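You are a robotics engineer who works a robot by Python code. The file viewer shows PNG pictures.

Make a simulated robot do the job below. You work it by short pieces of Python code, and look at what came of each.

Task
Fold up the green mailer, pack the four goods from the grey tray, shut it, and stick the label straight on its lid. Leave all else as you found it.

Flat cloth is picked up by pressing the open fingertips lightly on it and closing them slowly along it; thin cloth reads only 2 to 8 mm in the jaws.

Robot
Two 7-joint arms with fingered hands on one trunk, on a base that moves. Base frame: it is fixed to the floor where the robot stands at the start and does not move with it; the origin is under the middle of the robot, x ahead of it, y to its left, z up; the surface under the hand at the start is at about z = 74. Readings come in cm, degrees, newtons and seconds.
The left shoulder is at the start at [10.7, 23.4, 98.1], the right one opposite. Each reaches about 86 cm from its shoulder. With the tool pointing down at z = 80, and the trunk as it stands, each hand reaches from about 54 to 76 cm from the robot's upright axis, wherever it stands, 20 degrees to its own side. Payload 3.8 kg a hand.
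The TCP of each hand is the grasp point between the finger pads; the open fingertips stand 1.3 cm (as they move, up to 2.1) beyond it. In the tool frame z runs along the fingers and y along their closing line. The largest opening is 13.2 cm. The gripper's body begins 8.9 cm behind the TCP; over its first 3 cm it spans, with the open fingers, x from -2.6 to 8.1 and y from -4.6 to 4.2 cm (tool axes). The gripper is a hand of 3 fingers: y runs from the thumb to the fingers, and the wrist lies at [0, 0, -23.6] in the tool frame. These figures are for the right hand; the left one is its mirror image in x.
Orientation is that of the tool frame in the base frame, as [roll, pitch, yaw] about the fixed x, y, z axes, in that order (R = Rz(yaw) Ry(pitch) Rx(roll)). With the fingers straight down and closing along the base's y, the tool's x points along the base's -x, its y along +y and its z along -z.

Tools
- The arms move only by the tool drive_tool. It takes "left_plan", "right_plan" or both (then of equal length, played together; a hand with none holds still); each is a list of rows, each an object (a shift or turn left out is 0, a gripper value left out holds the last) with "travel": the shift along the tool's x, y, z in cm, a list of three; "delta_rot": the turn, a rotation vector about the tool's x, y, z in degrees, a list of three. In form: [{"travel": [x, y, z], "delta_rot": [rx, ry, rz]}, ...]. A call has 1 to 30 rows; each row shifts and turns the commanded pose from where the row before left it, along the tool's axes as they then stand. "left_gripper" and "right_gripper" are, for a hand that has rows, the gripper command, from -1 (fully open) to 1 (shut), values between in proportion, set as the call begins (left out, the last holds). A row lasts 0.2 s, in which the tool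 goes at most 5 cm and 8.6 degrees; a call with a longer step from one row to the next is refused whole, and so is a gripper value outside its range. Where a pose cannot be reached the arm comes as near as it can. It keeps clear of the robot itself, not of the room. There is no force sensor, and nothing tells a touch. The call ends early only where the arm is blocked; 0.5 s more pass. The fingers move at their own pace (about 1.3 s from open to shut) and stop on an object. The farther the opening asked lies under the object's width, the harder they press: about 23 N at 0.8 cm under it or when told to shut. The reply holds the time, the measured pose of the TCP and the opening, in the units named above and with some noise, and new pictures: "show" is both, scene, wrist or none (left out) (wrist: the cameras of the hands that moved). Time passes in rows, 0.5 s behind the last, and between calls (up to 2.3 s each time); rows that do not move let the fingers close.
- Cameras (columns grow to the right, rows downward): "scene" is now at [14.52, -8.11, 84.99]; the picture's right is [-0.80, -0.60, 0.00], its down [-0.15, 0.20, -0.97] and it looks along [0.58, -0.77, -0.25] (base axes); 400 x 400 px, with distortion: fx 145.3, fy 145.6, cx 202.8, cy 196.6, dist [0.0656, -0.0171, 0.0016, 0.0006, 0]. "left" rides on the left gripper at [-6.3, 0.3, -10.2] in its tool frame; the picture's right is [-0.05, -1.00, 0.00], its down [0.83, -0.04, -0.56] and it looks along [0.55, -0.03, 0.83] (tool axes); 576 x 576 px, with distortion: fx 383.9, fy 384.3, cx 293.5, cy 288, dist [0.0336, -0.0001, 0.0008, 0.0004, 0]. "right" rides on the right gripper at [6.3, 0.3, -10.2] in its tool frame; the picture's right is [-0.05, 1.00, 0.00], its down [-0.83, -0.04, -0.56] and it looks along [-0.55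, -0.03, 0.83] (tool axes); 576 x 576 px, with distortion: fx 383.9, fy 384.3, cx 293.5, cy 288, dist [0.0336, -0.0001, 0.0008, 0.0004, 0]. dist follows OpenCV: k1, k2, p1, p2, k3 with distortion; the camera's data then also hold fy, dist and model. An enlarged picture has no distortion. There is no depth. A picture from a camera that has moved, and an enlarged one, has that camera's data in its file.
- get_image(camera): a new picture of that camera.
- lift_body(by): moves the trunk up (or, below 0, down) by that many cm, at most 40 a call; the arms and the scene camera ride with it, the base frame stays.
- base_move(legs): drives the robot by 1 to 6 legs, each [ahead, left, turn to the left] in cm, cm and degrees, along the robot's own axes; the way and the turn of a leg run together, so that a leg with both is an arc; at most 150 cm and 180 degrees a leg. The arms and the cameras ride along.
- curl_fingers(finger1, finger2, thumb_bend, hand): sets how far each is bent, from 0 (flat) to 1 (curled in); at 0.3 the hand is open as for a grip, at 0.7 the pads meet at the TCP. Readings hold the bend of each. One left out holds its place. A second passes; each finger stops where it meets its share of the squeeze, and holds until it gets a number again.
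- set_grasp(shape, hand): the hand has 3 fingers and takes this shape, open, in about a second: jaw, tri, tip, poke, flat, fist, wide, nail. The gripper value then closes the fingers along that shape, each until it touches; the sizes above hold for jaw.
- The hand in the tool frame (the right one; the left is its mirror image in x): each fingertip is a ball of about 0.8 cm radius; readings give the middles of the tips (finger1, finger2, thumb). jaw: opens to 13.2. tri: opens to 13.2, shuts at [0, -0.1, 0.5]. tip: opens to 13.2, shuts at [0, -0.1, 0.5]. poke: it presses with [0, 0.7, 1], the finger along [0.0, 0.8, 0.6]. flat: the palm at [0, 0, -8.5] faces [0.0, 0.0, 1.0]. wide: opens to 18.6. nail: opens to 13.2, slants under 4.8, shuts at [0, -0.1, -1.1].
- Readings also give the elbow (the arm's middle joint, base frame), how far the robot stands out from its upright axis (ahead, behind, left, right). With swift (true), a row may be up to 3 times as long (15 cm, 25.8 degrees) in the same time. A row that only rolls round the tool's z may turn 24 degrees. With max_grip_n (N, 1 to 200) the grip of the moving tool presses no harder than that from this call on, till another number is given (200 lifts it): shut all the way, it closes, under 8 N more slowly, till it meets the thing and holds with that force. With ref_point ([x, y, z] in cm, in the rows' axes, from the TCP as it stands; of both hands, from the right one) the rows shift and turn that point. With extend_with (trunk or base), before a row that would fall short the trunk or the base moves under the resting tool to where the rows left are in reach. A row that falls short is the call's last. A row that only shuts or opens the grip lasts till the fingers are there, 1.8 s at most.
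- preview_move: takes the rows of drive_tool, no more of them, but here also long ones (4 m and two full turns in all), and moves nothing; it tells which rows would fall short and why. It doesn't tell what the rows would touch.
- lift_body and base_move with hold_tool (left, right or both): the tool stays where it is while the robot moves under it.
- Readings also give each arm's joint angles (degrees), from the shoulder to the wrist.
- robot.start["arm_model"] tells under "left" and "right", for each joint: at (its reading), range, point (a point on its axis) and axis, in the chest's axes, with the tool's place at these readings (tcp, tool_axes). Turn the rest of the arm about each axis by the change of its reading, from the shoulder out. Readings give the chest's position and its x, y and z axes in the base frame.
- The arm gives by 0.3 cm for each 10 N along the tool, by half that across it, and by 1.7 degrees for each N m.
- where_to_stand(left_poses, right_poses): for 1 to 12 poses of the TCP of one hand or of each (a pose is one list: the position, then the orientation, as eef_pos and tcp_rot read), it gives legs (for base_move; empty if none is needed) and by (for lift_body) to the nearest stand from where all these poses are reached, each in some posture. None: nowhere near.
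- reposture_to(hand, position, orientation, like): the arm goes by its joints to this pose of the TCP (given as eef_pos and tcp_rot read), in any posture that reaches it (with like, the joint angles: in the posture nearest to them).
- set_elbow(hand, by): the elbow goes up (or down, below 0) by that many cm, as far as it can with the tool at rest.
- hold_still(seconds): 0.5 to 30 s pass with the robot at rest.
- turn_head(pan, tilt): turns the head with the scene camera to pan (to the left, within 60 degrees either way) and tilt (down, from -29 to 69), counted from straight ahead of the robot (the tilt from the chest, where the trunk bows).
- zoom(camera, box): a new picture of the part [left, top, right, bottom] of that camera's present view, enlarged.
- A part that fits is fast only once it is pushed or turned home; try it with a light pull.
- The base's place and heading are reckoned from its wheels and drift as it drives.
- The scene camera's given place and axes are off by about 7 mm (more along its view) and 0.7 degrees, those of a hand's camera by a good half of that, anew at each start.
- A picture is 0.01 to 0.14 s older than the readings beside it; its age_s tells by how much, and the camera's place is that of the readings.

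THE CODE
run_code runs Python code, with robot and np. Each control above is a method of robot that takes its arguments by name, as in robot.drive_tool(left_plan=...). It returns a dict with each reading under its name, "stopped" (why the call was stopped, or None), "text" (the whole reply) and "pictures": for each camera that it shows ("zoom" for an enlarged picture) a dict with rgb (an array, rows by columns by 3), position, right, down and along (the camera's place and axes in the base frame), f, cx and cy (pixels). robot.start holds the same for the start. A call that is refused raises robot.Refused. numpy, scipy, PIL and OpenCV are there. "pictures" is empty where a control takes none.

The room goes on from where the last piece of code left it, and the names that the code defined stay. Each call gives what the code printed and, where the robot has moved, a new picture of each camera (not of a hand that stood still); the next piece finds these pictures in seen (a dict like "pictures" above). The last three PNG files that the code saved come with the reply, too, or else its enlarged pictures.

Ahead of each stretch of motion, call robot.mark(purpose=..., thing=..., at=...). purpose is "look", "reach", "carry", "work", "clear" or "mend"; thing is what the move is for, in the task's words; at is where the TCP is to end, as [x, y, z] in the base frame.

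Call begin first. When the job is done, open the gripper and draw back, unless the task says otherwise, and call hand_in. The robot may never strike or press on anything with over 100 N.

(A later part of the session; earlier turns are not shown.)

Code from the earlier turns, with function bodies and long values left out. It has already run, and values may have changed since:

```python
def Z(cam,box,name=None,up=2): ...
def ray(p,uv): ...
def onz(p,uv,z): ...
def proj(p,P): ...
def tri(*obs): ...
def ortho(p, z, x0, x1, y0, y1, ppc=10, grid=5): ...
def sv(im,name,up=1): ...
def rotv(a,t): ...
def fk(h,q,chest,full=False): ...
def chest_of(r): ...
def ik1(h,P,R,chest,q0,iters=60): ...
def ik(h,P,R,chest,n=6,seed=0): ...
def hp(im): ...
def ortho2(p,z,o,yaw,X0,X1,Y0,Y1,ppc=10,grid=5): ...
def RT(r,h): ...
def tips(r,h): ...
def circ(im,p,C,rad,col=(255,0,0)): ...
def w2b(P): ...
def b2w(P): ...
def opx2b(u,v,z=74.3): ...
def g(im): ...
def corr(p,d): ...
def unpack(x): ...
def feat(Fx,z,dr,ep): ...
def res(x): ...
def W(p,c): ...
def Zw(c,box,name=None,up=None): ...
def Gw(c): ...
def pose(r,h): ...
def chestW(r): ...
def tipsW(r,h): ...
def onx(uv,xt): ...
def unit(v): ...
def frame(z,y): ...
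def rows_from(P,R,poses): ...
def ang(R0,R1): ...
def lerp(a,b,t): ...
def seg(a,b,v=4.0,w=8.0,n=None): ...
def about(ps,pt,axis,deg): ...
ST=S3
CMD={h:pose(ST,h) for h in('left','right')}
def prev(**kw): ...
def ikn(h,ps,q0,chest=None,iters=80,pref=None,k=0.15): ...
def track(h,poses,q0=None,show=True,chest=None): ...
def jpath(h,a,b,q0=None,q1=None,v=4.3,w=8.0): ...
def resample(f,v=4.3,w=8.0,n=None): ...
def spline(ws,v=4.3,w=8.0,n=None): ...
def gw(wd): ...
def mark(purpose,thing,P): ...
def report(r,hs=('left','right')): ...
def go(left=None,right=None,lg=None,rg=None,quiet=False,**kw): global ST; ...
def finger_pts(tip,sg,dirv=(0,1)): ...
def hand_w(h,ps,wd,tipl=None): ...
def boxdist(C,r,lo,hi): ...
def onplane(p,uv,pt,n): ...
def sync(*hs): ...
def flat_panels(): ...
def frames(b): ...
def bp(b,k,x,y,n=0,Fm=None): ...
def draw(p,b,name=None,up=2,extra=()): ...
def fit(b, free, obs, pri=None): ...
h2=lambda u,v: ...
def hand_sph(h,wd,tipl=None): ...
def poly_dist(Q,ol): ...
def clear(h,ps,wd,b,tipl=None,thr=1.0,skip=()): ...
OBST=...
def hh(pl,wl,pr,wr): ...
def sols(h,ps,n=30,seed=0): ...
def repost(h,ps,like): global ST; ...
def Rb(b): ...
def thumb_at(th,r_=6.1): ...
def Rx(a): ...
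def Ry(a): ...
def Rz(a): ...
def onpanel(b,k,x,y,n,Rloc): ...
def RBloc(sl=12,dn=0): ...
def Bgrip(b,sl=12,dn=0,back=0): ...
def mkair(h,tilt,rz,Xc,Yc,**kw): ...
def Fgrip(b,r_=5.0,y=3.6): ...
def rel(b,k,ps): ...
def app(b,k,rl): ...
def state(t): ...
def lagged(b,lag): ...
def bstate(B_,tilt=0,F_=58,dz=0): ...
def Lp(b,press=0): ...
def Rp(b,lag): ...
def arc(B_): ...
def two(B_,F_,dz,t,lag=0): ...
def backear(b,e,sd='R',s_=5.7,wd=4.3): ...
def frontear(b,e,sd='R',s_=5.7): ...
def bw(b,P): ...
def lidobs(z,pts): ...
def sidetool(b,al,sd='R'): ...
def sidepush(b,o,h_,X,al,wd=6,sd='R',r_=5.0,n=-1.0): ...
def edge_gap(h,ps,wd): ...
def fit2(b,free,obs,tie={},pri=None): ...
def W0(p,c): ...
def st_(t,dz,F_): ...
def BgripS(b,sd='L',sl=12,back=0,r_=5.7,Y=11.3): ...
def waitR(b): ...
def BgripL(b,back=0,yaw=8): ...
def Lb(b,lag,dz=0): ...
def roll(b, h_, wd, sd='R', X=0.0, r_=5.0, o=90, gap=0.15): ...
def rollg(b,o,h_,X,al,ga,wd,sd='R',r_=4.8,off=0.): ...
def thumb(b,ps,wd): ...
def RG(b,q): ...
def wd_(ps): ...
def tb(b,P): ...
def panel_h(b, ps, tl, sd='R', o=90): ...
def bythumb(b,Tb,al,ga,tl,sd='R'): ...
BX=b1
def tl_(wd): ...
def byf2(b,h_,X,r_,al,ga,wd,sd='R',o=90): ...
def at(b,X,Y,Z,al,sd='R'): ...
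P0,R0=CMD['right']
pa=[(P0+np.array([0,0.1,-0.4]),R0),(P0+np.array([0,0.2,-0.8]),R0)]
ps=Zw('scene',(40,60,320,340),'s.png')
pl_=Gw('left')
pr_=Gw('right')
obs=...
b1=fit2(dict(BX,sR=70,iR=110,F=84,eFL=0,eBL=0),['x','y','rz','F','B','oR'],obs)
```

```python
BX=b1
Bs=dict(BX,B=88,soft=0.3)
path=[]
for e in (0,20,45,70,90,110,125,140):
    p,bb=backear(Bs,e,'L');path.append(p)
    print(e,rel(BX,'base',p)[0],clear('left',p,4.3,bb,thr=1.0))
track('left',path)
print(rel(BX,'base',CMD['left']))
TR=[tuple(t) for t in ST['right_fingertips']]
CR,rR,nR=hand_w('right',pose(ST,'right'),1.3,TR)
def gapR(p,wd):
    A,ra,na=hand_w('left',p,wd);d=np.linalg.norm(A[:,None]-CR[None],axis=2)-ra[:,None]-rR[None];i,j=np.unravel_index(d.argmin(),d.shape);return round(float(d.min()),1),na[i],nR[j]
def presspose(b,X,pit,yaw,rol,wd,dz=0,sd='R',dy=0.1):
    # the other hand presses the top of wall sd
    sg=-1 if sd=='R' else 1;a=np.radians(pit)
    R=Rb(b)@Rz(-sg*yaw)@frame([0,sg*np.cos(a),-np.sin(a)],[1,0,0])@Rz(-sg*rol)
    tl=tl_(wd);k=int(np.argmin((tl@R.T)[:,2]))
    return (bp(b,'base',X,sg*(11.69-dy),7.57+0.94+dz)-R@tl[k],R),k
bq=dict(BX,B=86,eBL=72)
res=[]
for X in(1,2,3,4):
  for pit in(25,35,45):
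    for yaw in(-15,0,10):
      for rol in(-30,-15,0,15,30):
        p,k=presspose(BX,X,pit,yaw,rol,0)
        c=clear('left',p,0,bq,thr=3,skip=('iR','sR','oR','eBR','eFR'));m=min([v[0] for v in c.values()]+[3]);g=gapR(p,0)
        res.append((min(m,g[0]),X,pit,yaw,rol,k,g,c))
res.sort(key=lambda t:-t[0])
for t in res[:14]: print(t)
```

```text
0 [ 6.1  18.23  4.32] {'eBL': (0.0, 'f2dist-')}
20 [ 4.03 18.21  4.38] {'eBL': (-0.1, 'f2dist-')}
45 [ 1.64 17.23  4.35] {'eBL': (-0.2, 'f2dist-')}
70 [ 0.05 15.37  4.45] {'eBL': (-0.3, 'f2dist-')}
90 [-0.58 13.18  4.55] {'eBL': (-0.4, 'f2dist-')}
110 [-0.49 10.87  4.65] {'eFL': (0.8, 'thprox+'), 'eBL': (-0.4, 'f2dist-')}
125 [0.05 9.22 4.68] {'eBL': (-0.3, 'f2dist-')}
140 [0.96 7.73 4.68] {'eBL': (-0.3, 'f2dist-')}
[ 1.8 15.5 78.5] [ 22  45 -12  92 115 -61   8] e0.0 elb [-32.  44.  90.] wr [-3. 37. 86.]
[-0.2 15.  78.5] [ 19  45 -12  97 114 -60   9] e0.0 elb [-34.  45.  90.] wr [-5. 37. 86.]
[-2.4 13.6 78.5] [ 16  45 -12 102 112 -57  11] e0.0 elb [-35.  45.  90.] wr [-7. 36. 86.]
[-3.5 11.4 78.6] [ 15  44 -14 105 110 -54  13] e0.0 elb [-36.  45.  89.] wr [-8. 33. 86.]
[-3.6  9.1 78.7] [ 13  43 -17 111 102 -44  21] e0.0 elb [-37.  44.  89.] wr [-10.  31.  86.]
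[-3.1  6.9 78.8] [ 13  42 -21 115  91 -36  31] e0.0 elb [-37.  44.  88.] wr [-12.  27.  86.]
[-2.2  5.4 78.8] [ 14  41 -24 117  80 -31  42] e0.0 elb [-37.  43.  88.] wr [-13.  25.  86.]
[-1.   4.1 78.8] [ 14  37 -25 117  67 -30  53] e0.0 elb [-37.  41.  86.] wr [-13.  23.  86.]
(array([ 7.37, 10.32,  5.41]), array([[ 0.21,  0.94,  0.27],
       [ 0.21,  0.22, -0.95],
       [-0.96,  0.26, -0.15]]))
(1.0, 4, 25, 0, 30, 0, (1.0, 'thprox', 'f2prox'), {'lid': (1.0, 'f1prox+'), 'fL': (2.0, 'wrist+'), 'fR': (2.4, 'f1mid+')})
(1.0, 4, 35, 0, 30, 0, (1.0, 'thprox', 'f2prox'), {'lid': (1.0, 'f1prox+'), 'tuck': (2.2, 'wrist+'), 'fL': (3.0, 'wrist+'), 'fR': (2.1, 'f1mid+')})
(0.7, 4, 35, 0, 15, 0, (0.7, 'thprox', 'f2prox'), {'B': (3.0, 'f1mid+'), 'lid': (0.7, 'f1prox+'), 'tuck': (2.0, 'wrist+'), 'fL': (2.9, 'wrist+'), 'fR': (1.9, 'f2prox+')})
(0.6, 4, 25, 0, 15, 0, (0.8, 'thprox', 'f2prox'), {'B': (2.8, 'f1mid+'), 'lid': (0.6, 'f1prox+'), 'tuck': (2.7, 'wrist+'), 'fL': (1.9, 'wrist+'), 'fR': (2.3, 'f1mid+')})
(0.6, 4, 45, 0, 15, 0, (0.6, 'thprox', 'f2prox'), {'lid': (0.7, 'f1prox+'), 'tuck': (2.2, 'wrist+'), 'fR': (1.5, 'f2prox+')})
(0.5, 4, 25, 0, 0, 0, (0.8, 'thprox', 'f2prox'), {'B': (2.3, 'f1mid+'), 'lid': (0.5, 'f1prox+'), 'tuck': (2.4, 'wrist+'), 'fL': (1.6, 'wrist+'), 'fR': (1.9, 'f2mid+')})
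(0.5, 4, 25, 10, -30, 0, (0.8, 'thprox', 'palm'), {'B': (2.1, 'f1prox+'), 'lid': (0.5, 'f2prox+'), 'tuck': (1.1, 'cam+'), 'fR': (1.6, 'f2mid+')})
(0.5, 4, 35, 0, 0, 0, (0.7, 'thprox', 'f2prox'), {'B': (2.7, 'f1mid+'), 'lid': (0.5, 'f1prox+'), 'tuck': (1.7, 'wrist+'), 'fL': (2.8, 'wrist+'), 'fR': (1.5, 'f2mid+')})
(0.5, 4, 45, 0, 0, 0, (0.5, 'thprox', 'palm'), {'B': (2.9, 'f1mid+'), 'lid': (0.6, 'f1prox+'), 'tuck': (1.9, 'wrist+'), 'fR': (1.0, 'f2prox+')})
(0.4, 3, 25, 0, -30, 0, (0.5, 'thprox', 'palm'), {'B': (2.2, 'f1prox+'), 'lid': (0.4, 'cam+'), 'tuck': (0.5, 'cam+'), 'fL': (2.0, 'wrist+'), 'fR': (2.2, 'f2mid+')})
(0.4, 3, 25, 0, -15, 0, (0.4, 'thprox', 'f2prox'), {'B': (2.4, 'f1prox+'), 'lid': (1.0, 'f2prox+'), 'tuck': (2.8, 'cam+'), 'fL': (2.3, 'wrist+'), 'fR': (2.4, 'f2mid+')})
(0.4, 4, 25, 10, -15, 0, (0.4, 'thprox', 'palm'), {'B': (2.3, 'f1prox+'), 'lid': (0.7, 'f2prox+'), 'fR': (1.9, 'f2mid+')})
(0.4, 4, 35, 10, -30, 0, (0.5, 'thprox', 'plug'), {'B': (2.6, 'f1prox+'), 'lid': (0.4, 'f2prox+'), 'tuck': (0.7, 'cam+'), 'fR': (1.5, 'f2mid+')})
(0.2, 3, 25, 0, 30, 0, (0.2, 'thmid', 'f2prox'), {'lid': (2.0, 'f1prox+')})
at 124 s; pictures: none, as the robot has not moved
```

```python
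res=[]
for X in(2,3,4,5):
  for pit in(20,30,40,50):
    for yaw in(-20,-10,0):
      for rol in(30,45,60,75,90):
        p,k=presspose(BX,X,pit,yaw,rol,0)
        c=clear('left',p,0,bq,thr=4,skip=('iR','sR','oR','eBR','eFR'));m=min([v[0] for v in c.values()]+[4]);g=gapR(p,0)
        res.append((min(m,g[0]),X,pit,yaw,rol,k,g,c))
res.sort(key=lambda t:-t[0])
for t in res[:12]: print(t)
print()
for t in [t for t in res if t[5]<2][:8]: print(t)
```

```text
(1.9, 2, 30, 0, 60, 2, (2.1, 'thprox', 'f2prox'), {'lid': (1.9, 'plug+'), 'tuck': (2.6, 'wrist+'), 'fL': (2.7, 'wrist+'), 'fR': (2.8, 'f1prox+')})
(1.8, 2, 20, 0, 60, 2, (2.0, 'thprox', 'f2prox'), {'lid': (1.8, 'plug+'), 'fL': (2.1, 'wrist+'), 'fR': (3.0, 'f1mid+')})
(1.7, 2, 20, 0, 75, 2, (2.0, 'f2mid', 'plug'), {'lid': (1.7, 'plug+'), 'fL': (2.3, 'wrist+'), 'fR': (3.7, 'f1mid+')})
(1.5, 2, 20, 0, 90, 2, (1.5, 'f2mid', 'plug'), {'lid': (1.9, 'plug+'), 'fL': (2.5, 'wrist+')})
(1.5, 2, 30, 0, 45, 2, (1.5, 'thprox', 'f2prox'), {'B': (3.6, 'f1dist+'), 'lid': (1.5, 'f1prox+'), 'tuck': (2.5, 'wrist+'), 'fL': (2.5, 'wrist+'), 'fR': (2.3, 'f1mid+')})
(1.5, 2, 40, 0, 60, 2, (1.5, 'cam', 'palm'), {'B': (4.0, 'f1dist+'), 'lid': (2.1, 'plug+'), 'tuck': (2.5, 'wrist+'), 'fR': (2.5, 'f1prox+')})
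(1.4, 2, 30, 0, 75, 2, (1.4, 'f2mid', 'plug'), {'lid': (1.8, 'plug+'), 'tuck': (2.8, 'wrist+'), 'fL': (2.9, 'wrist+'), 'fR': (3.6, 'f1prox+')})
(1.3, 2, 20, 0, 45, 2, (1.3, 'thprox', 'f2prox'), {'B': (3.6, 'f1dist+'), 'lid': (1.5, 'f1prox+'), 'fL': (1.9, 'wrist+'), 'fR': (2.5, 'f1mid+')})
(1.3, 2, 40, 0, 45, 2, (1.3, 'cam', 'neck'), {'B': (3.6, 'f1dist+'), 'lid': (1.5, 'f1prox+'), 'tuck': (2.4, 'wrist+'), 'fR': (1.9, 'f1prox+')})
(1.1, 3, 40, 0, 60, 2, (1.7, 'cam', 'palm'), {'B': (3.1, 'f1dist+'), 'lid': (1.1, 'plug+'), 'tuck': (1.6, 'wrist+'), 'fL': (3.5, 'wrist+'), 'fR': (1.5, 'f1prox+')})
(1.0, 3, 30, 0, 90, 2, (1.3, 'f2prox', 'plug'), {'lid': (1.0, 'plug+'), 'tuck': (2.0, 'wrist+'), 'fL': (2.2, 'wrist+'), 'fR': (3.5, 'f1dist+')})
(1.0, 3, 40, 0, 75, 2, (1.8, 'f2prox', 'plug'), {'B': (3.5, 'f1dist+'), 'lid': (1.0, 'plug+'), 'tuck': (1.8, 'wrist+'), 'fL': (3.7, 'wrist+'), 'fR': (2.4, 'f1prox+')})

(1.0, 4, 30, 0, 30, 0, (1.0, 'thprox', 'f2prox'), {'B': (3.2, 'f1mid+'), 'lid': (1.0, 'f1prox+'), 'tuck': (2.4, 'wrist+'), 'fL': (2.4, 'wrist+'), 'fR': (2.3, 'f1mid+')})
(1.0, 4, 40, 0, 30, 0, (1.0, 'thprox', 'f2prox'), {'B': (3.3, 'f1mid+'), 'lid': (1.0, 'f1prox+'), 'tuck': (2.3, 'wrist+'), 'fL': (4.0, 'wrist+'), 'fR': (2.0, 'f1prox+')})
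(0.9, 4, 20, 0, 30, 0, (0.9, 'thprox', 'f2prox'), {'B': (3.1, 'f1mid+'), 'lid': (0.9, 'f1prox+'), 'fL': (1.8, 'wrist+'), 'fR': (2.4, 'f1mid+')})
(0.2, 3, 40, 0, 30, 0, (0.2, 'thmid', 'f2prox'), {'lid': (2.0, 'f1prox+'), 'tuck': (3.3, 'wrist+'), 'fR': (2.7, 'f1prox+')})
(0.1, 2, 30, -10, 30, 0, (0.1, 'thmid', 'f2prox'), {'lid': (0.5, 'wrist+'), 'tuck': (0.9, 'wrist+'), 'fL': (1.0, 'wrist+'), 'fR': (3.2, 'f1prox+')})
(0.1, 2, 40, -10, 30, 0, (0.1, 'thmid', 'f2prox'), {'lid': (1.3, 'wrist+'), 'tuck': (1.1, 'wrist+'), 'fL': (3.1, 'wrist+'), 'fR': (3.0, 'f1prox+')})
(0.1, 3, 20, 0, 30, 0, (0.1, 'thmid', 'f2prox'), {'B': (3.8, 'f1mid+'), 'lid': (1.9, 'f1prox+'), 'fL': (2.8, 'wrist+'), 'fR': (3.3, 'f1mid+')})
(0.1, 3, 30, 0, 30, 0, (0.1, 'thmid', 'f2prox'), {'B': (4.0, 'f1mid+'), 'lid': (2.0, 'f1prox+'), 'tuck': (3.4, 'wrist+'), 'fL': (3.4, 'wrist+'), 'fR': (3.1, 'f1mid+')})
at 124 s; pictures: none, as the robot has not moved
```

```python
for q in [(2.2,35,0,50),(2.2,33,0,55),(2,30,0,60),(3.8,38,0,30)]:
    p,k=presspose(BX,*q,0);print(q,k,gapR(p,0),clear('left',p,0,bq,thr=2.5));track('left',[p],q0=[30,40,-25,90,60,-50,20])
pp,k=presspose(BX,2.1,33,0,55,0)
def chk(h,pa,wd,bs,thr=0.8,skip=()):
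    for i,p in enumerate(pa):
        b=bs[i] if isinstance(bs,list) else bs;w=wd[i] if isinstance(wd,list) else wd
        c=clear(h,p,w,b,thr=thr,skip=skip)
        if c: print(i,np.round(rel(BX,'base',p)[0],1),c)
# leave the wall, fold the ear
e0=backear(Bs,0,'L')[0]
Lm=(CMD['left'][0]+np.array([-0.3,0,0.3]),CMD['left'][1])
w1=(bp(BX,'base',6.6,13.5,5.0),lerp(CMD['left'],e0,0.6)[1])
p1=spline([CMD['left'],w1,e0],v=2.6);print(len(p1));chk('left',p1,4.3,dict(BX,B=88))
chk('left',p1,4.3,dict(BX,B=85))
es=[12,28,46,64,82,100,116,130,140]
p2=[backear(Bs,e,'L')[0] for e in es]
r=prev(left=p1+p2)
```

```text
(2.2, 35, 0, 50) 2 (1.9, 'thprox', 'f2prox') {'lid': (1.6, 'f1prox+'), 'tuck': (2.1, 'wrist+'), 'eBR': (0.9, 'f1dist+'), 'fR': (2.0, 'f1prox+'), 'oR': (0.5, 'thdist+'), 'sR': (0.0, 'thdist-'), 'iR': (0.1, 'thdist-')}
[  5.  -14.4  83.4] [ 54  21 -38  97  59 -57  17] e0.0 elb [-16.  28.  90.] wr [ 1.  5. 97.]
(2.2, 33, 0, 55) 2 (2.1, 'thprox', 'f2prox') {'lid': (1.8, 'f1prox+'), 'tuck': (2.2, 'wrist+'), 'eBR': (1.0, 'thdist+'), 'fR': (2.3, 'f1prox+'), 'oR': (0.5, 'thdist+'), 'sR': (0.0, 'thdist-'), 'iR': (0.1, 'thdist-')}
[  5.  -14.4  83.5] [ 53  22 -39  97  60 -54  11] e0.0 elb [-17.  28.  89.] wr [ 1.  5. 96.]
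(2, 30, 0, 60) 2 (2.1, 'thprox', 'f2prox') {'lid': (1.9, 'plug+'), 'eBR': (1.0, 'thdist+'), 'oR': (0.5, 'thdist+'), 'sR': (0.0, 'thdist-'), 'iR': (0.2, 'thdist-')}
[  4.7 -14.4  83.5] [ 52  23 -39  97  62 -50   4] e0.0 elb [-17.  29.  89.] wr [ 0.  6. 95.]
(3.8, 38, 0, 30) 0 (0.9, 'thprox', 'f2prox') {'lid': (1.2, 'f1prox+'), 'tuck': (2.4, 'wrist+'), 'eBR': (0.6, 'f1dist+'), 'fR': (2.2, 'f1prox+'), 'oR': (0.5, 'f1dist+'), 'sR': (0.0, 'f1dist-'), 'iR': (0.1, 'f1dist-')}
[  4.7 -14.4  83.5] [ 53  18 -35  97  55 -64  37] e0.0 elb [-17.  26.  89.] wr [ 1.  4. 98.]
4
0 [ 6.9 11.8  5.2] {'B': (0.6, 'f2dist-'), 'lid': (0.7, 'f2dist-'), 'eBL': (0.3, 'f1prox-'), 'fL': (0.8, 'f2dist-')}
1 [ 6.6 13.7  5. ] {'B': (0.8, 'f2dist-'), 'eBL': (0.4, 'f2dist-')}
2 [ 6.3 15.9  4.7] {'eBL': (0.1, 'f2dist-')}
3 [ 6.1 18.2  4.3] {'eBL': (0.0, 'f2dist-')}
0 [ 6.9 11.8  5.2] {'B': (0.3, 'f2dist-'), 'lid': (0.4, 'f2dist-'), 'eBL': (0.1, 'f1prox-'), 'fL': (0.4, 'f2dist-')}
1 [ 6.6 13.7  5. ] {'B': (0.6, 'f2dist-'), 'eBL': (0.0, 'f2dist-')}
2 [ 6.3 15.9  4.7] {'eBL': (-0.2, 'f2dist-')}
3 [ 6.1 18.2  4.3] {'eBL': (-0.3, 'f2dist-')}
every row is in reach
left fingertips at the last pose, as now bent (base frame): [[42.5, -40.2, 79.8], [41.7, -39.6, 77.5], [40.6, -40.2, 78.8]]
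at 124 s; pictures: scene
```

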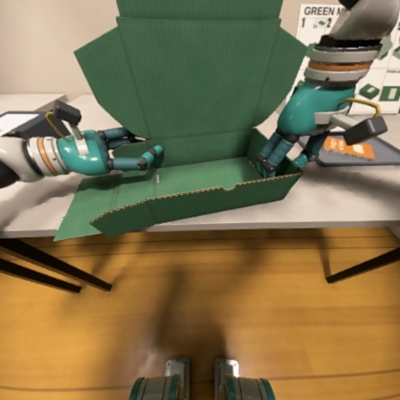

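```python
dx=Rb(BX)[:,0]
w0=(CMD['left'][0]+np.array([0,0,0.2])+0.15*dx,CMD['left'][1])
w1=(bp(BX,'base',7.15,13.5,5.0),lerp(CMD['left'],e0,0.6)[1])
p1=[w0]+spline([w0,w1,(e0[0]+0.5*dx,e0[1])],v=2.8);chk('left',p1,4.3,dict(BX,B=85))
mark('work','back-left ear of the mailer',p2[-1][0]);go(left=p1+p2,lg=gw(4.3))
ps=Zw('scene',(40,60,320,340),'s.png');pl_=Gw('left');bb=backear(Bs,140,'L')[1];draw(pl_,bb,'l.png');draw(ps,bb,'s.png')
report(ST)
```

```text
0 [ 7.5 10.3  5.6] {'B': (0.6, 'f2dist-'), 'lid': (0.6, 'f2dist-'), 'eBL': (-0.3, 'f1prox-'), 'fL': (0.7, 'f2dist-')}
1 [ 7.4 11.7  5.3] {'B': (0.7, 'f2dist-'), 'lid': (0.7, 'f2dist-'), 'eBL': (0.3, 'f1prox-'), 'fL': (0.7, 'f2dist-')}
2 [ 7.1 13.5  5. ] {'eBL': (0.6, 'f2dist-')}
3 [ 6.9 15.9  4.6] {'eBL': (0.4, 'f2dist-')}
4 [ 6.6 18.2  4.3] {'eBL': (0.2, 'f2dist-')}
left tcp [-1.03  4.06 78.95] err [-0.07 -0.07  0.12] aerr [ 0.2 -0.1 -0.2] w 4.27 q [ 14  37 -24 118  67 -31  53]
t 127.2 stopped None chest [-41.45  -1.2  113.69]
left tcp [-1.03  4.06 78.95] err [-0.07 -0.07  0.12] aerr [ 0.2 -0.1 -0.2] w 4.27 q [ 14  37 -24 118  67 -31  53]
right tcp [ -1.4  -16.86  77.23] err [ 0.34 -0.11  1.02] aerr [ 0.3 -0.   0.6] w 1.41 q [  61   47  -50  113   60 -100  -36]
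t 127.2 stopped None chest [-41.45  -1.2  113.69]
at 127 s; pictures: scene, right, left, l.png, s.png
```

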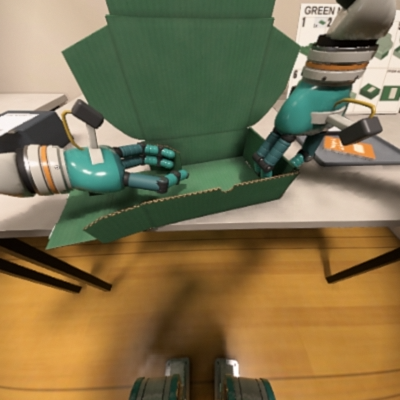

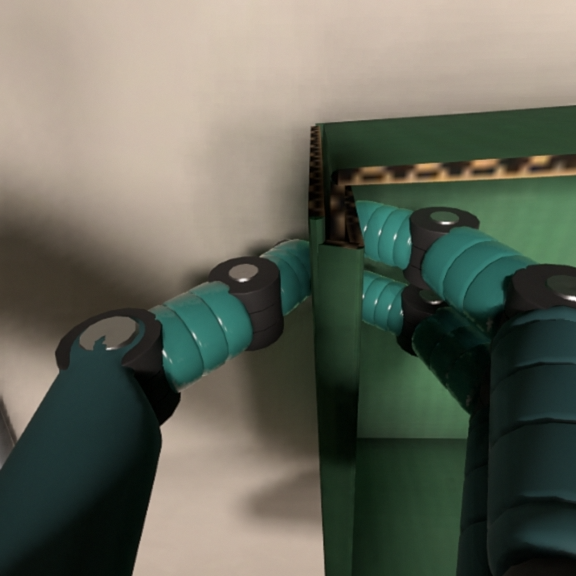

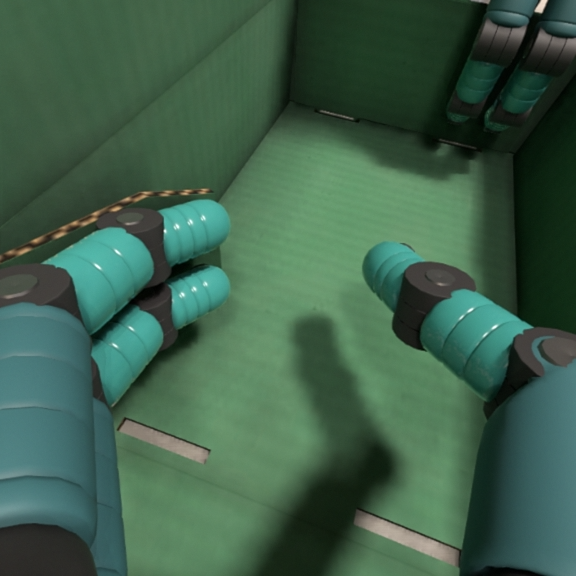

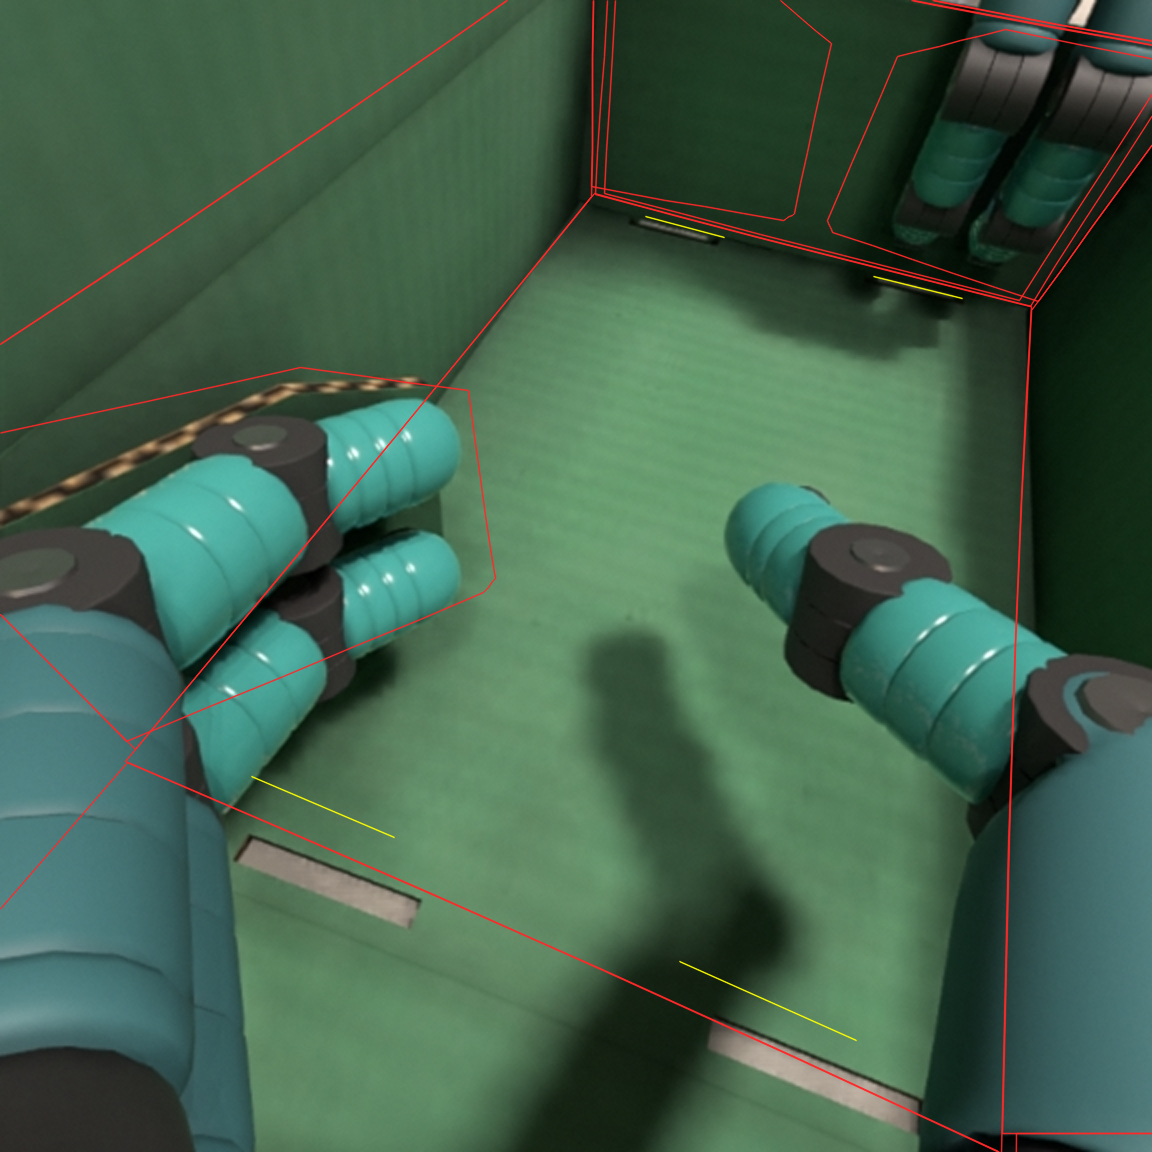

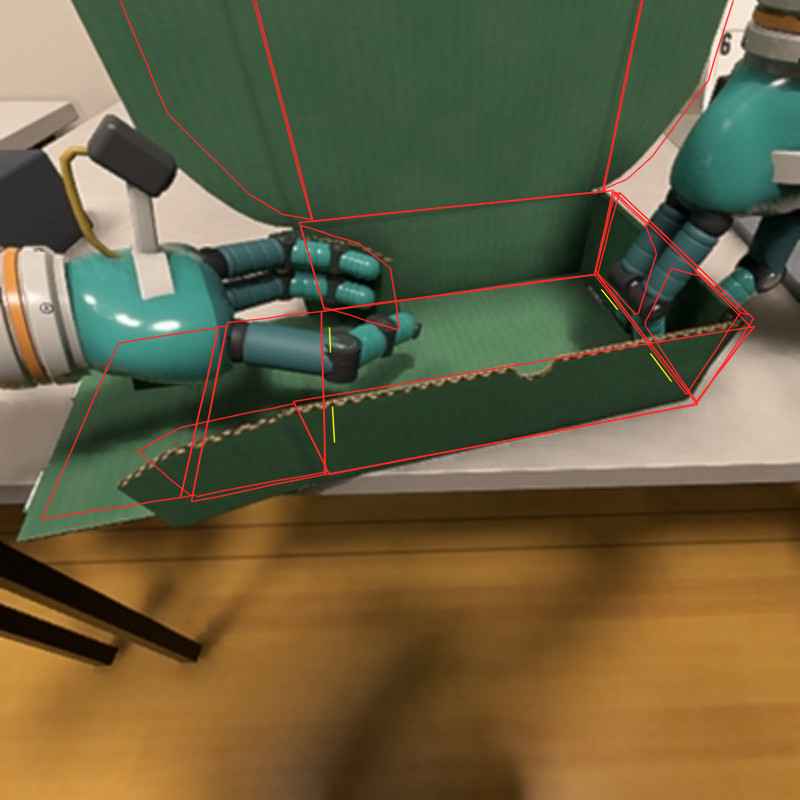

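```python
pr_=Gw('right')
obs=[(ps,h2(19,540),'iL',-7.35,27.45),(ps,h2(684,401),'F',-7.95,-12.05,-0.14),(ps,h2(744,322),'F',-15.25,-12.05),(ps,h2(531,366),'F',-15.25,0),(ps,h2(583,276),'base',7.8,-11.5,0.14),(ps,h2(601,190),'B',15.3,-11.7),(ps,h2(293,224),'B',15.3,11.6),
(pl_,h2(243,849),'base',5.7,11.7,0.14),(pl_,h2(416,914),'base',2.7,11.7,0.14),(pl_,h2(712,1031),'base',-2.7,11.7,0.14),(pl_,h2(580,203),'base',7.8,-11.5,0.14),(pl_,h2(1028,307),'base',-7.8,-11.5,0.14),(pl_,h2(288,386),'eBL',14.75,17.1),(pl_,h2(424,382),'eBL',13.5,19.5),
(pr_,(314,126),'oR',-7.9,-12.3),(pr_,(314,217),'oR',-8.05,-19.65),(pr_,(336,180),'F',-15.25,-12.05),(pr_,(359,248),'iR',-7.62,-20.3)]
b1=fit2(dict(BX,eBL=130),['x','y','rz','F','B','oR','eBL'],obs)
b1['eFL']=-7
draw(ps,b1,'s.png');draw(pr_,b1,'r.png');draw(pl_,b1,'l.png')
print(tb(b1,tipsW(ST,'right')),tb(b1,tipsW(ST,'left')))
```

```text
{'x': -0.6, 'y': -3.0, 'rz': 14.4, 'F': 86.2, 'B': 87.3, 'oR': 90.0, 'eBL': 152.9} res [0.13 0.38 0.13 0.24 0.34 0.27 0.35 0.28 0.4  0.19 0.27 0.42 0.15 0.08 0.07 0.07 0.11 0.08]
[[ -5.42 -10.98   2.62]
 [ -3.03 -10.91   2.71]
 [ -4.16 -12.99   2.95]] [[ 4.32  6.96  5.67]
 [ 4.17  7.72  3.43]
 [-1.42  5.73  4.74]]
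at 127 s; pictures: s.png, r.png, l.png
```

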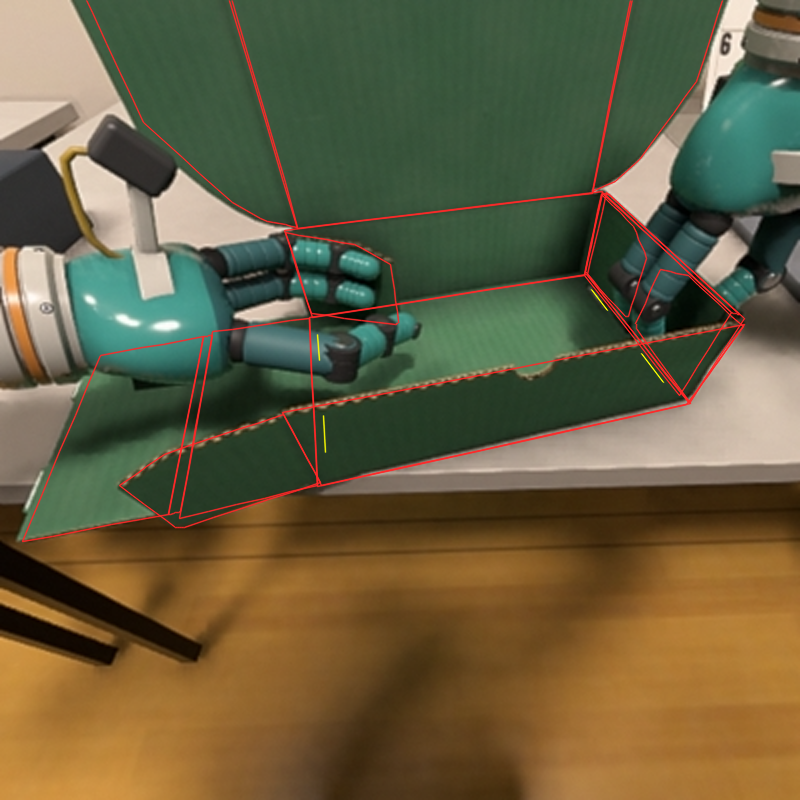

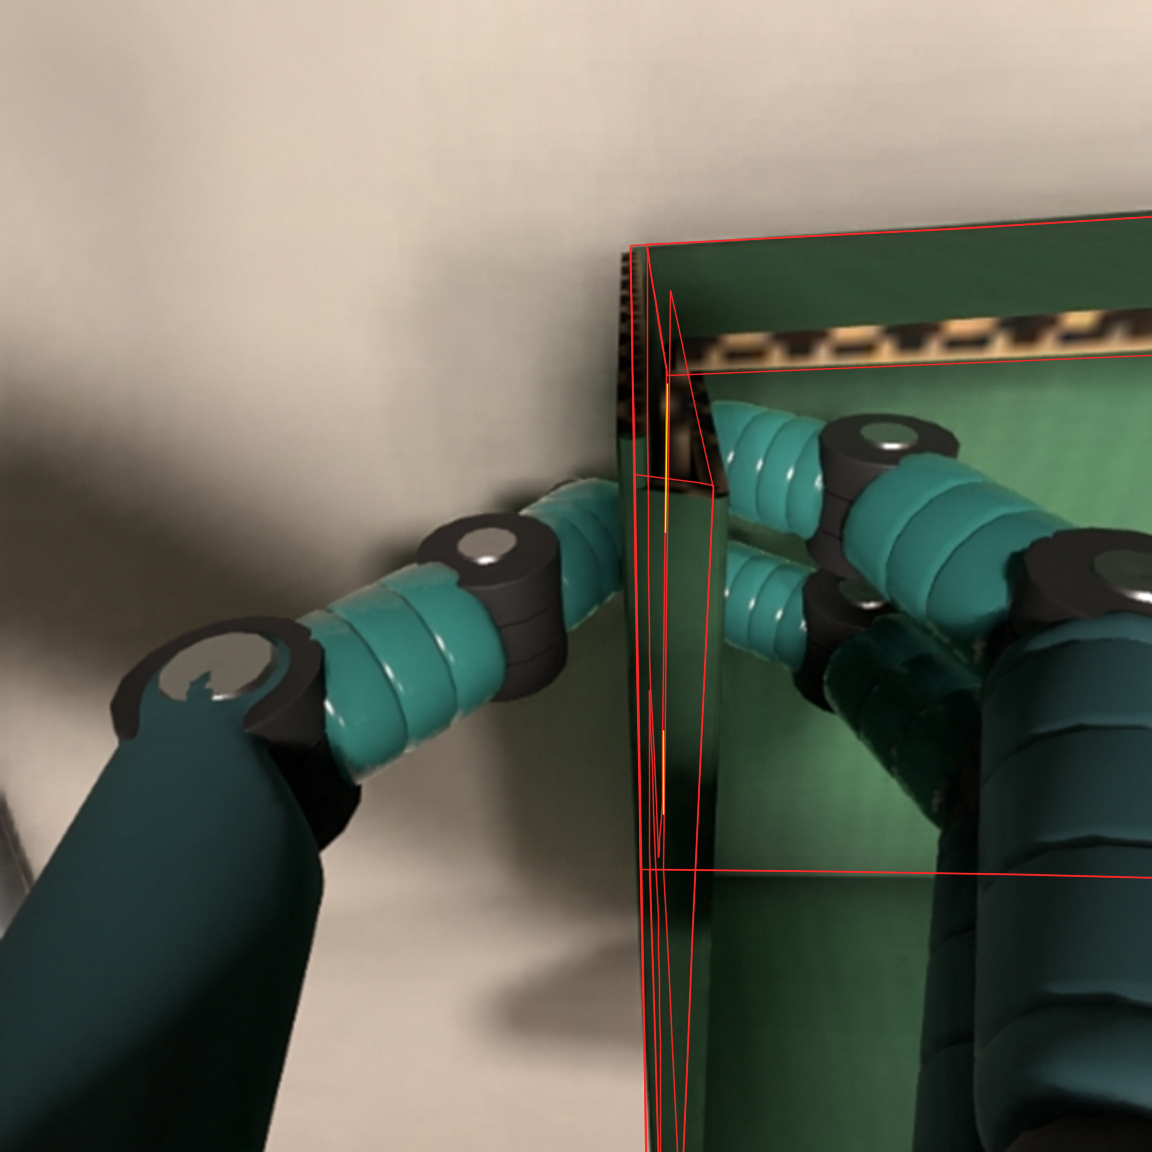

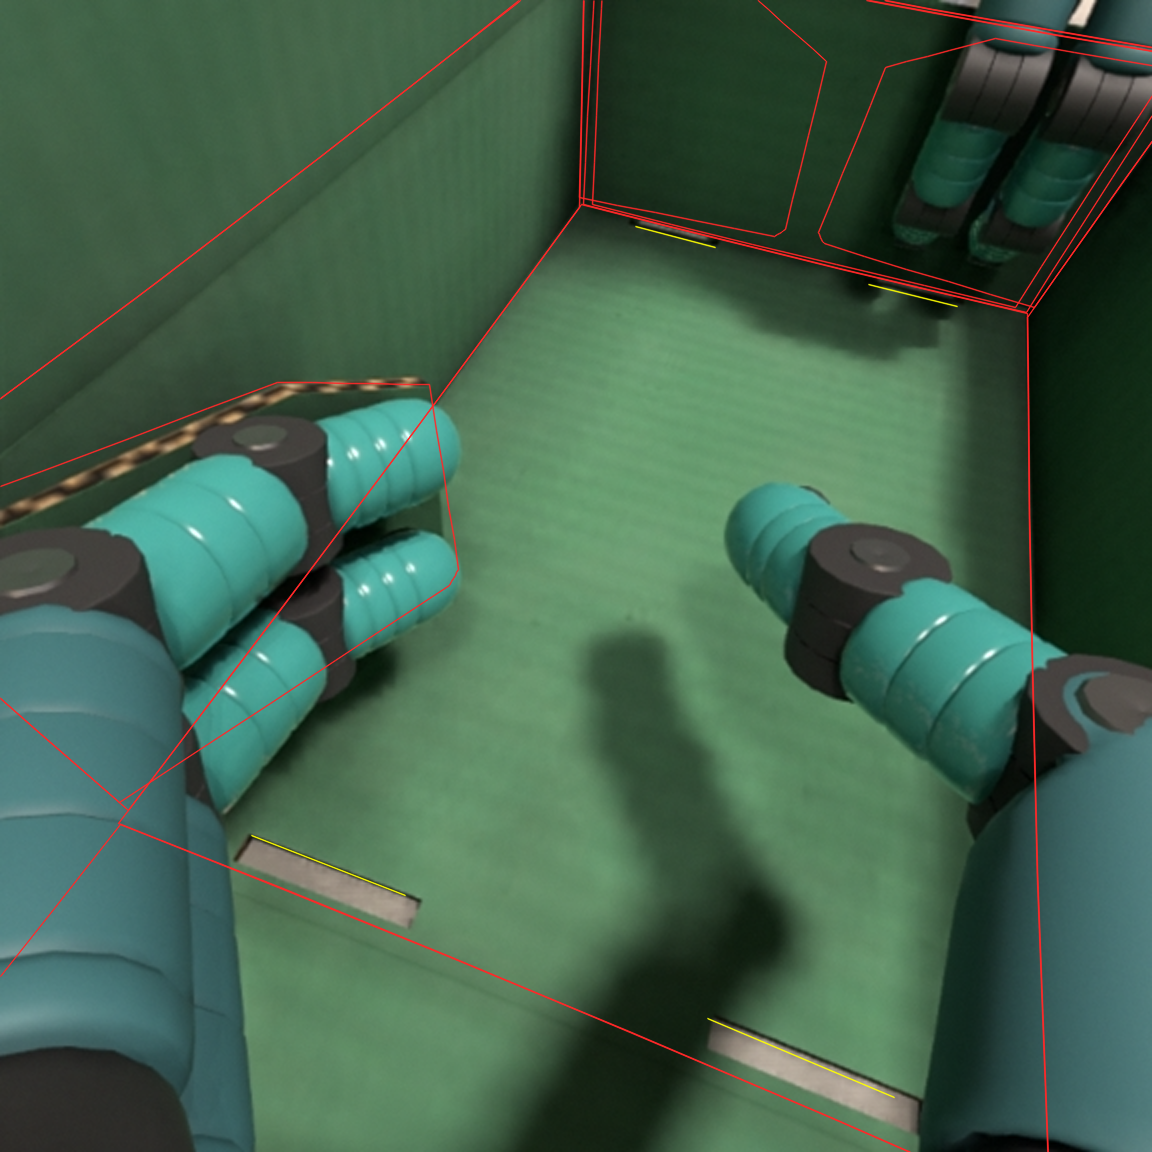

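```python
BX=b1
CR,rR,nR=hand_w('right',pose(ST,'right'),1.3,[tuple(t) for t in ST['right_fingertips']])
bq=dict(BX,eBL=80)
pp,k=presspose(BX,2.3,33,0,55,0,dz=1.3,dy=0.0)
print(k,gapR(pp,0),clear('left',pp,0,bq,thr=2.5))
c0=CMD['left'];c0b=rel(BX,'base',c0)[0];print(c0b)
u1=(bp(BX,'base',c0b[0]-0.3,c0b[1]+0.3,7.6),lerp(c0,pp,0.08)[1]);u2=(bp(BX,'base',c0b[0]-0.3,c0b[1]-0.5,10.8),lerp(c0,pp,0.18)[1])
u3=(bp(BX,'base',1.6,0,12.2),lerp(c0,pp,0.6)[1]);u4=(pp[0]+Rb(BX)@np.array([0,4.0,1.2]),pp[1])
pA=[u1,u2];pB=spline([u2,u3,u4,pp],v=3.5,w=7.5)
chk('left',pA,4.3,BX);chk('left',pB,2,bq,thr=1.2);print([gapR(p,0)[0] for p in pB],len(pB))
r=prev(left=pA+pB+[(pp[0]-[0,0,2.3],pp[1])])
```

```text
2 (2.1, 'f2mid', 'plug') {'lid': (1.5, 'f1prox+'), 'tuck': (1.6, 'wrist+'), 'fL': (2.4, 'wrist+'), 'eBR': (2.1, 'thdist+'), 'fR': (1.9, 'f1prox+'), 'oR': (1.7, 'thdist+'), 'sR': (1.3, 'thdist-'), 'iR': (1.4, 'thdist-')}
[1.47 6.97 4.68]
6 [ 2.6 -5.9 12. ] {'lid': (1.1, 'f1prox+')}
7 [ 2.8 -8.6 11.7] {'lid': (1.1, 'f1prox+')}
8 [  2.8 -11.7  10.6] {'lid': (1.1, 'f1prox+'), 'sR': (0.7, 'thdist-'), 'iR': (0.8, 'thdist-')}
[11.6, 10.3, 9.0, 7.7, 6.4, 5.1, 4.0, 3.1, 2.1] 9
every row is in reach
left fingertips at the last pose, as now bent (base frame): [[43.0, -60.4, 84.7], [45.0, -59.8, 83.6], [40.7, -57.4, 80.2]]
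at 127 s; pictures: scene
```

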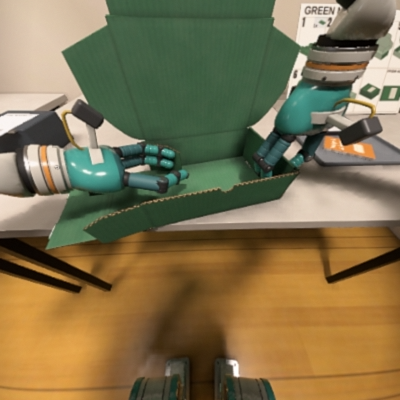

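```python
mark('reach','top of the right wall of the mailer',pp[0])
go(left=pA,quiet=True);go(left=pB,lg=1.0)
print(tb(BX,tipsW(ST,'left')),ST['left_fingertips'])
ps=Zw('scene',(40,60,320,340),'s.png');pl_=Gw('left');pr_=Gw('right');draw(pl_,bq,'l.png');draw(pr_,bq,'r.png')
```

```text
left tcp [  5.02 -13.54  84.51] err [ 0.03  0.1  -0.28] aerr [-0.  -0.3  0. ] w 0.0 q [ 58  29 -46 101  61 -48  21]
t 131.0 stopped None chest [-41.44  -1.19 113.69]
[[  1.93 -12.36  10.91]
 [  3.92 -11.57   9.76]
 [  2.81 -11.75  10.11]] [[-1.25, 0.17, 0.31], [1.18, 0.16, 0.28], [0.04, -0.15, 0.23]]
at 131 s; pictures: scene, left, s.png, l.png, r.png
```

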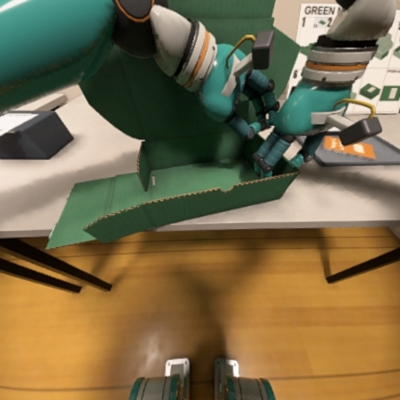

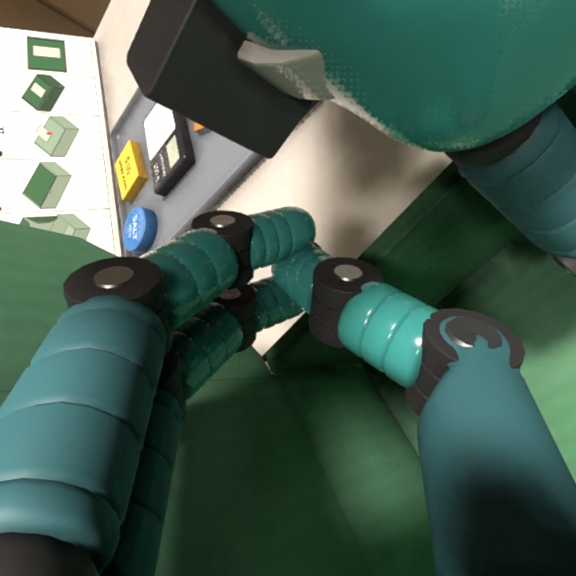

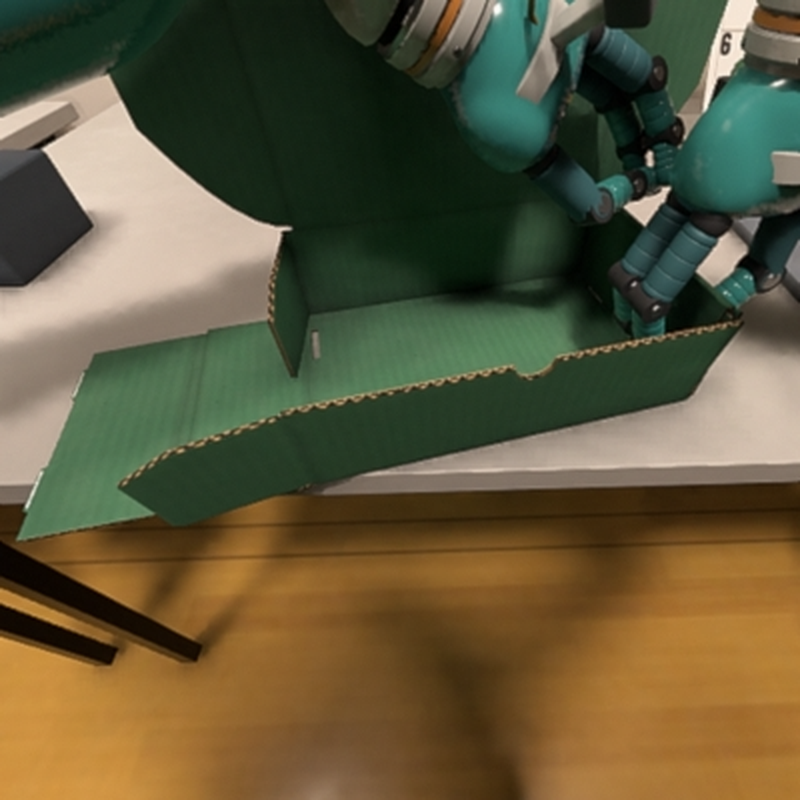

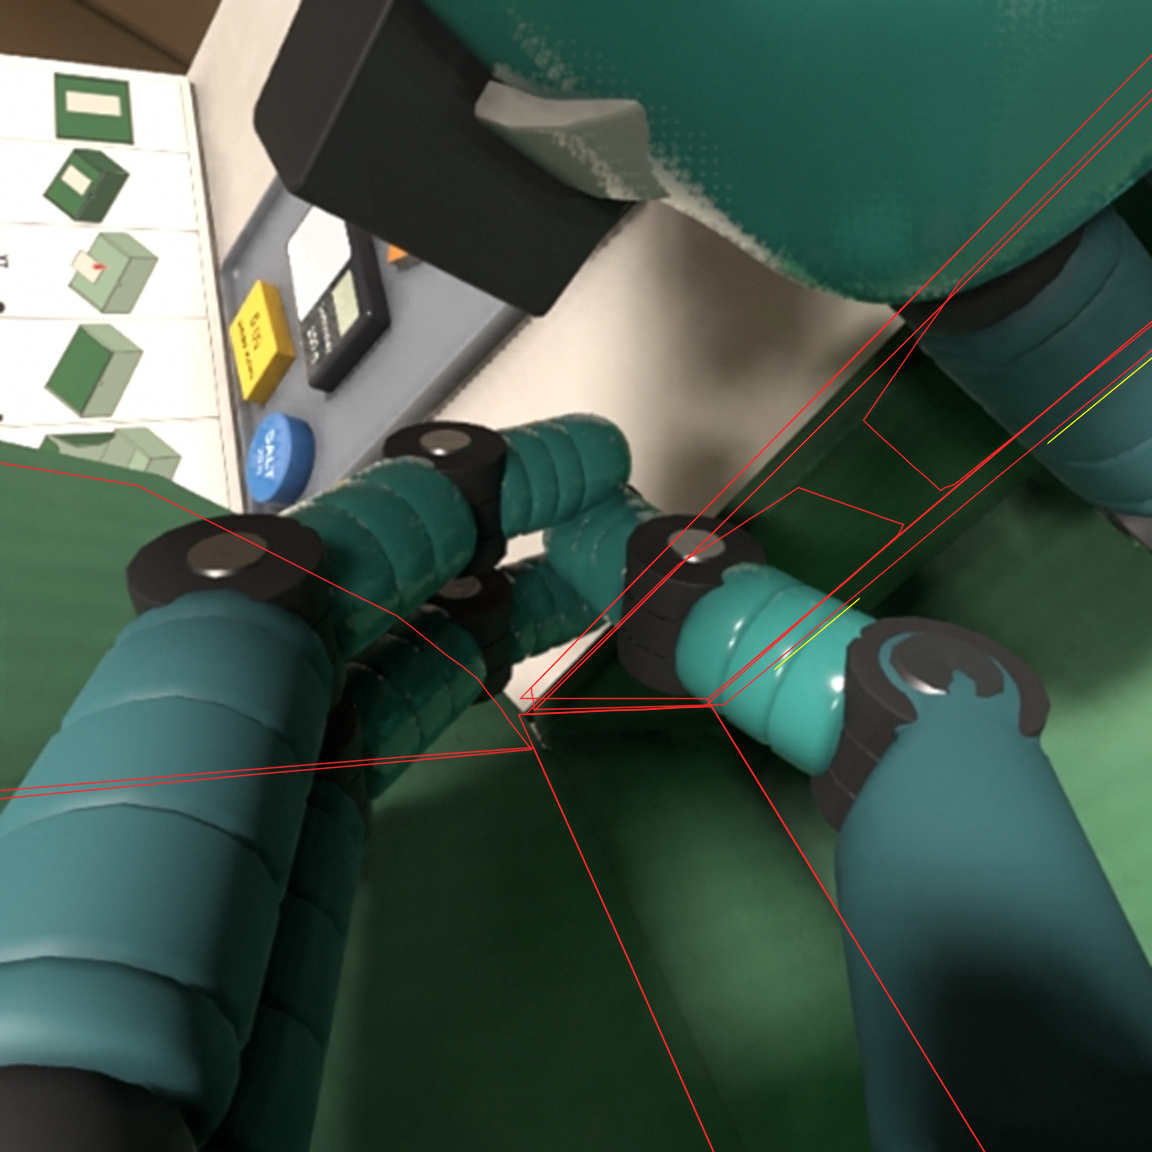

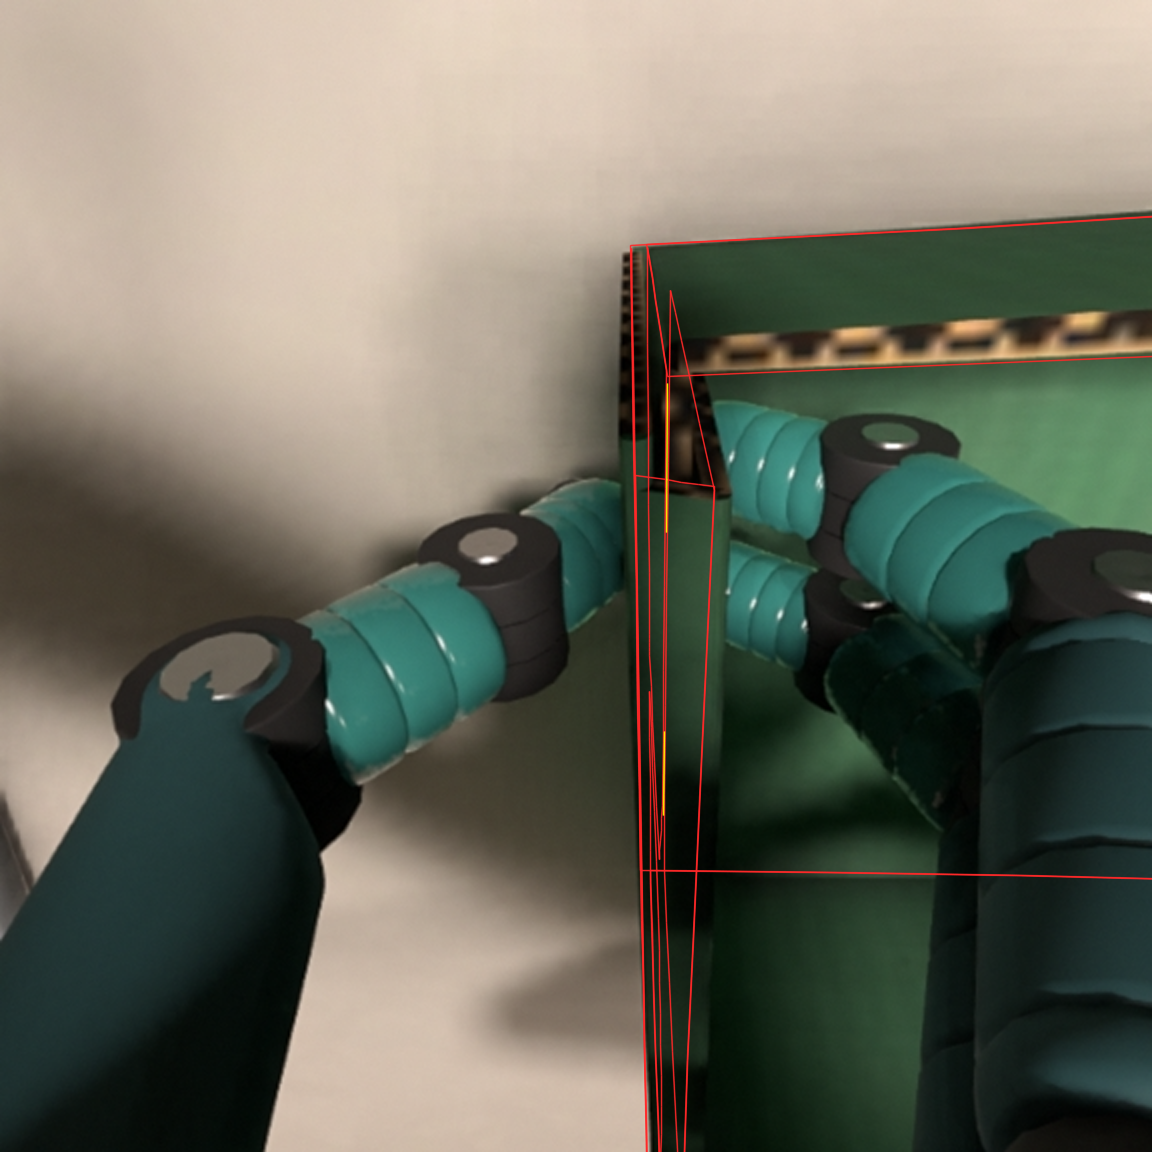

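```python
P0,R0=CMD['left'];dy=Rb(BX)[:,1]
pa=[(P0-0.15*dy-[0,0,d],R0) for d in(1.0,1.7,2.2)]
mark('work','top of the right wall of the mailer',pa[-1][0]);go(left=pa)
print(tb(BX,tipsW(ST,'left')),ST['left_fingertips']);report(ST,['right'])
c=Zw('scene',(238,142,278,182),'c.png',up=2);pr_=Zw('right',(250,110,420,280),'r.png');pl_=Gw('left');sv(pl_['rgb'],'l.png',2)
```

```text
left tcp [  4.9  -13.79  82.82] err [-0.12 -0.    0.23] aerr [-0.2 -0.6  0.1] w 0.0 q [ 57  28 -47  99  60 -46  19]
t 132.1 stopped None chest [-41.47  -1.19 113.7 ]
[[  1.75 -12.57   9.22]
 [  3.83 -11.98   8.13]
 [  2.64 -11.81   8.5 ]] [[-1.25, 0.17, 0.31], [1.16, 0.34, 0.41], [0.06, -0.15, 0.06]]
right tcp [ -1.39 -16.86  77.19] err [ 0.35 -0.11  0.98] aerr [ 0.2 -0.   0.5] w 1.41 q [  61   47  -50  113   60 -100  -36]
t 132.1 stopped None chest [-41.47  -1.19 113.7 ]
at 132 s; pictures: scene, left, c.png, r.png, l.png
```

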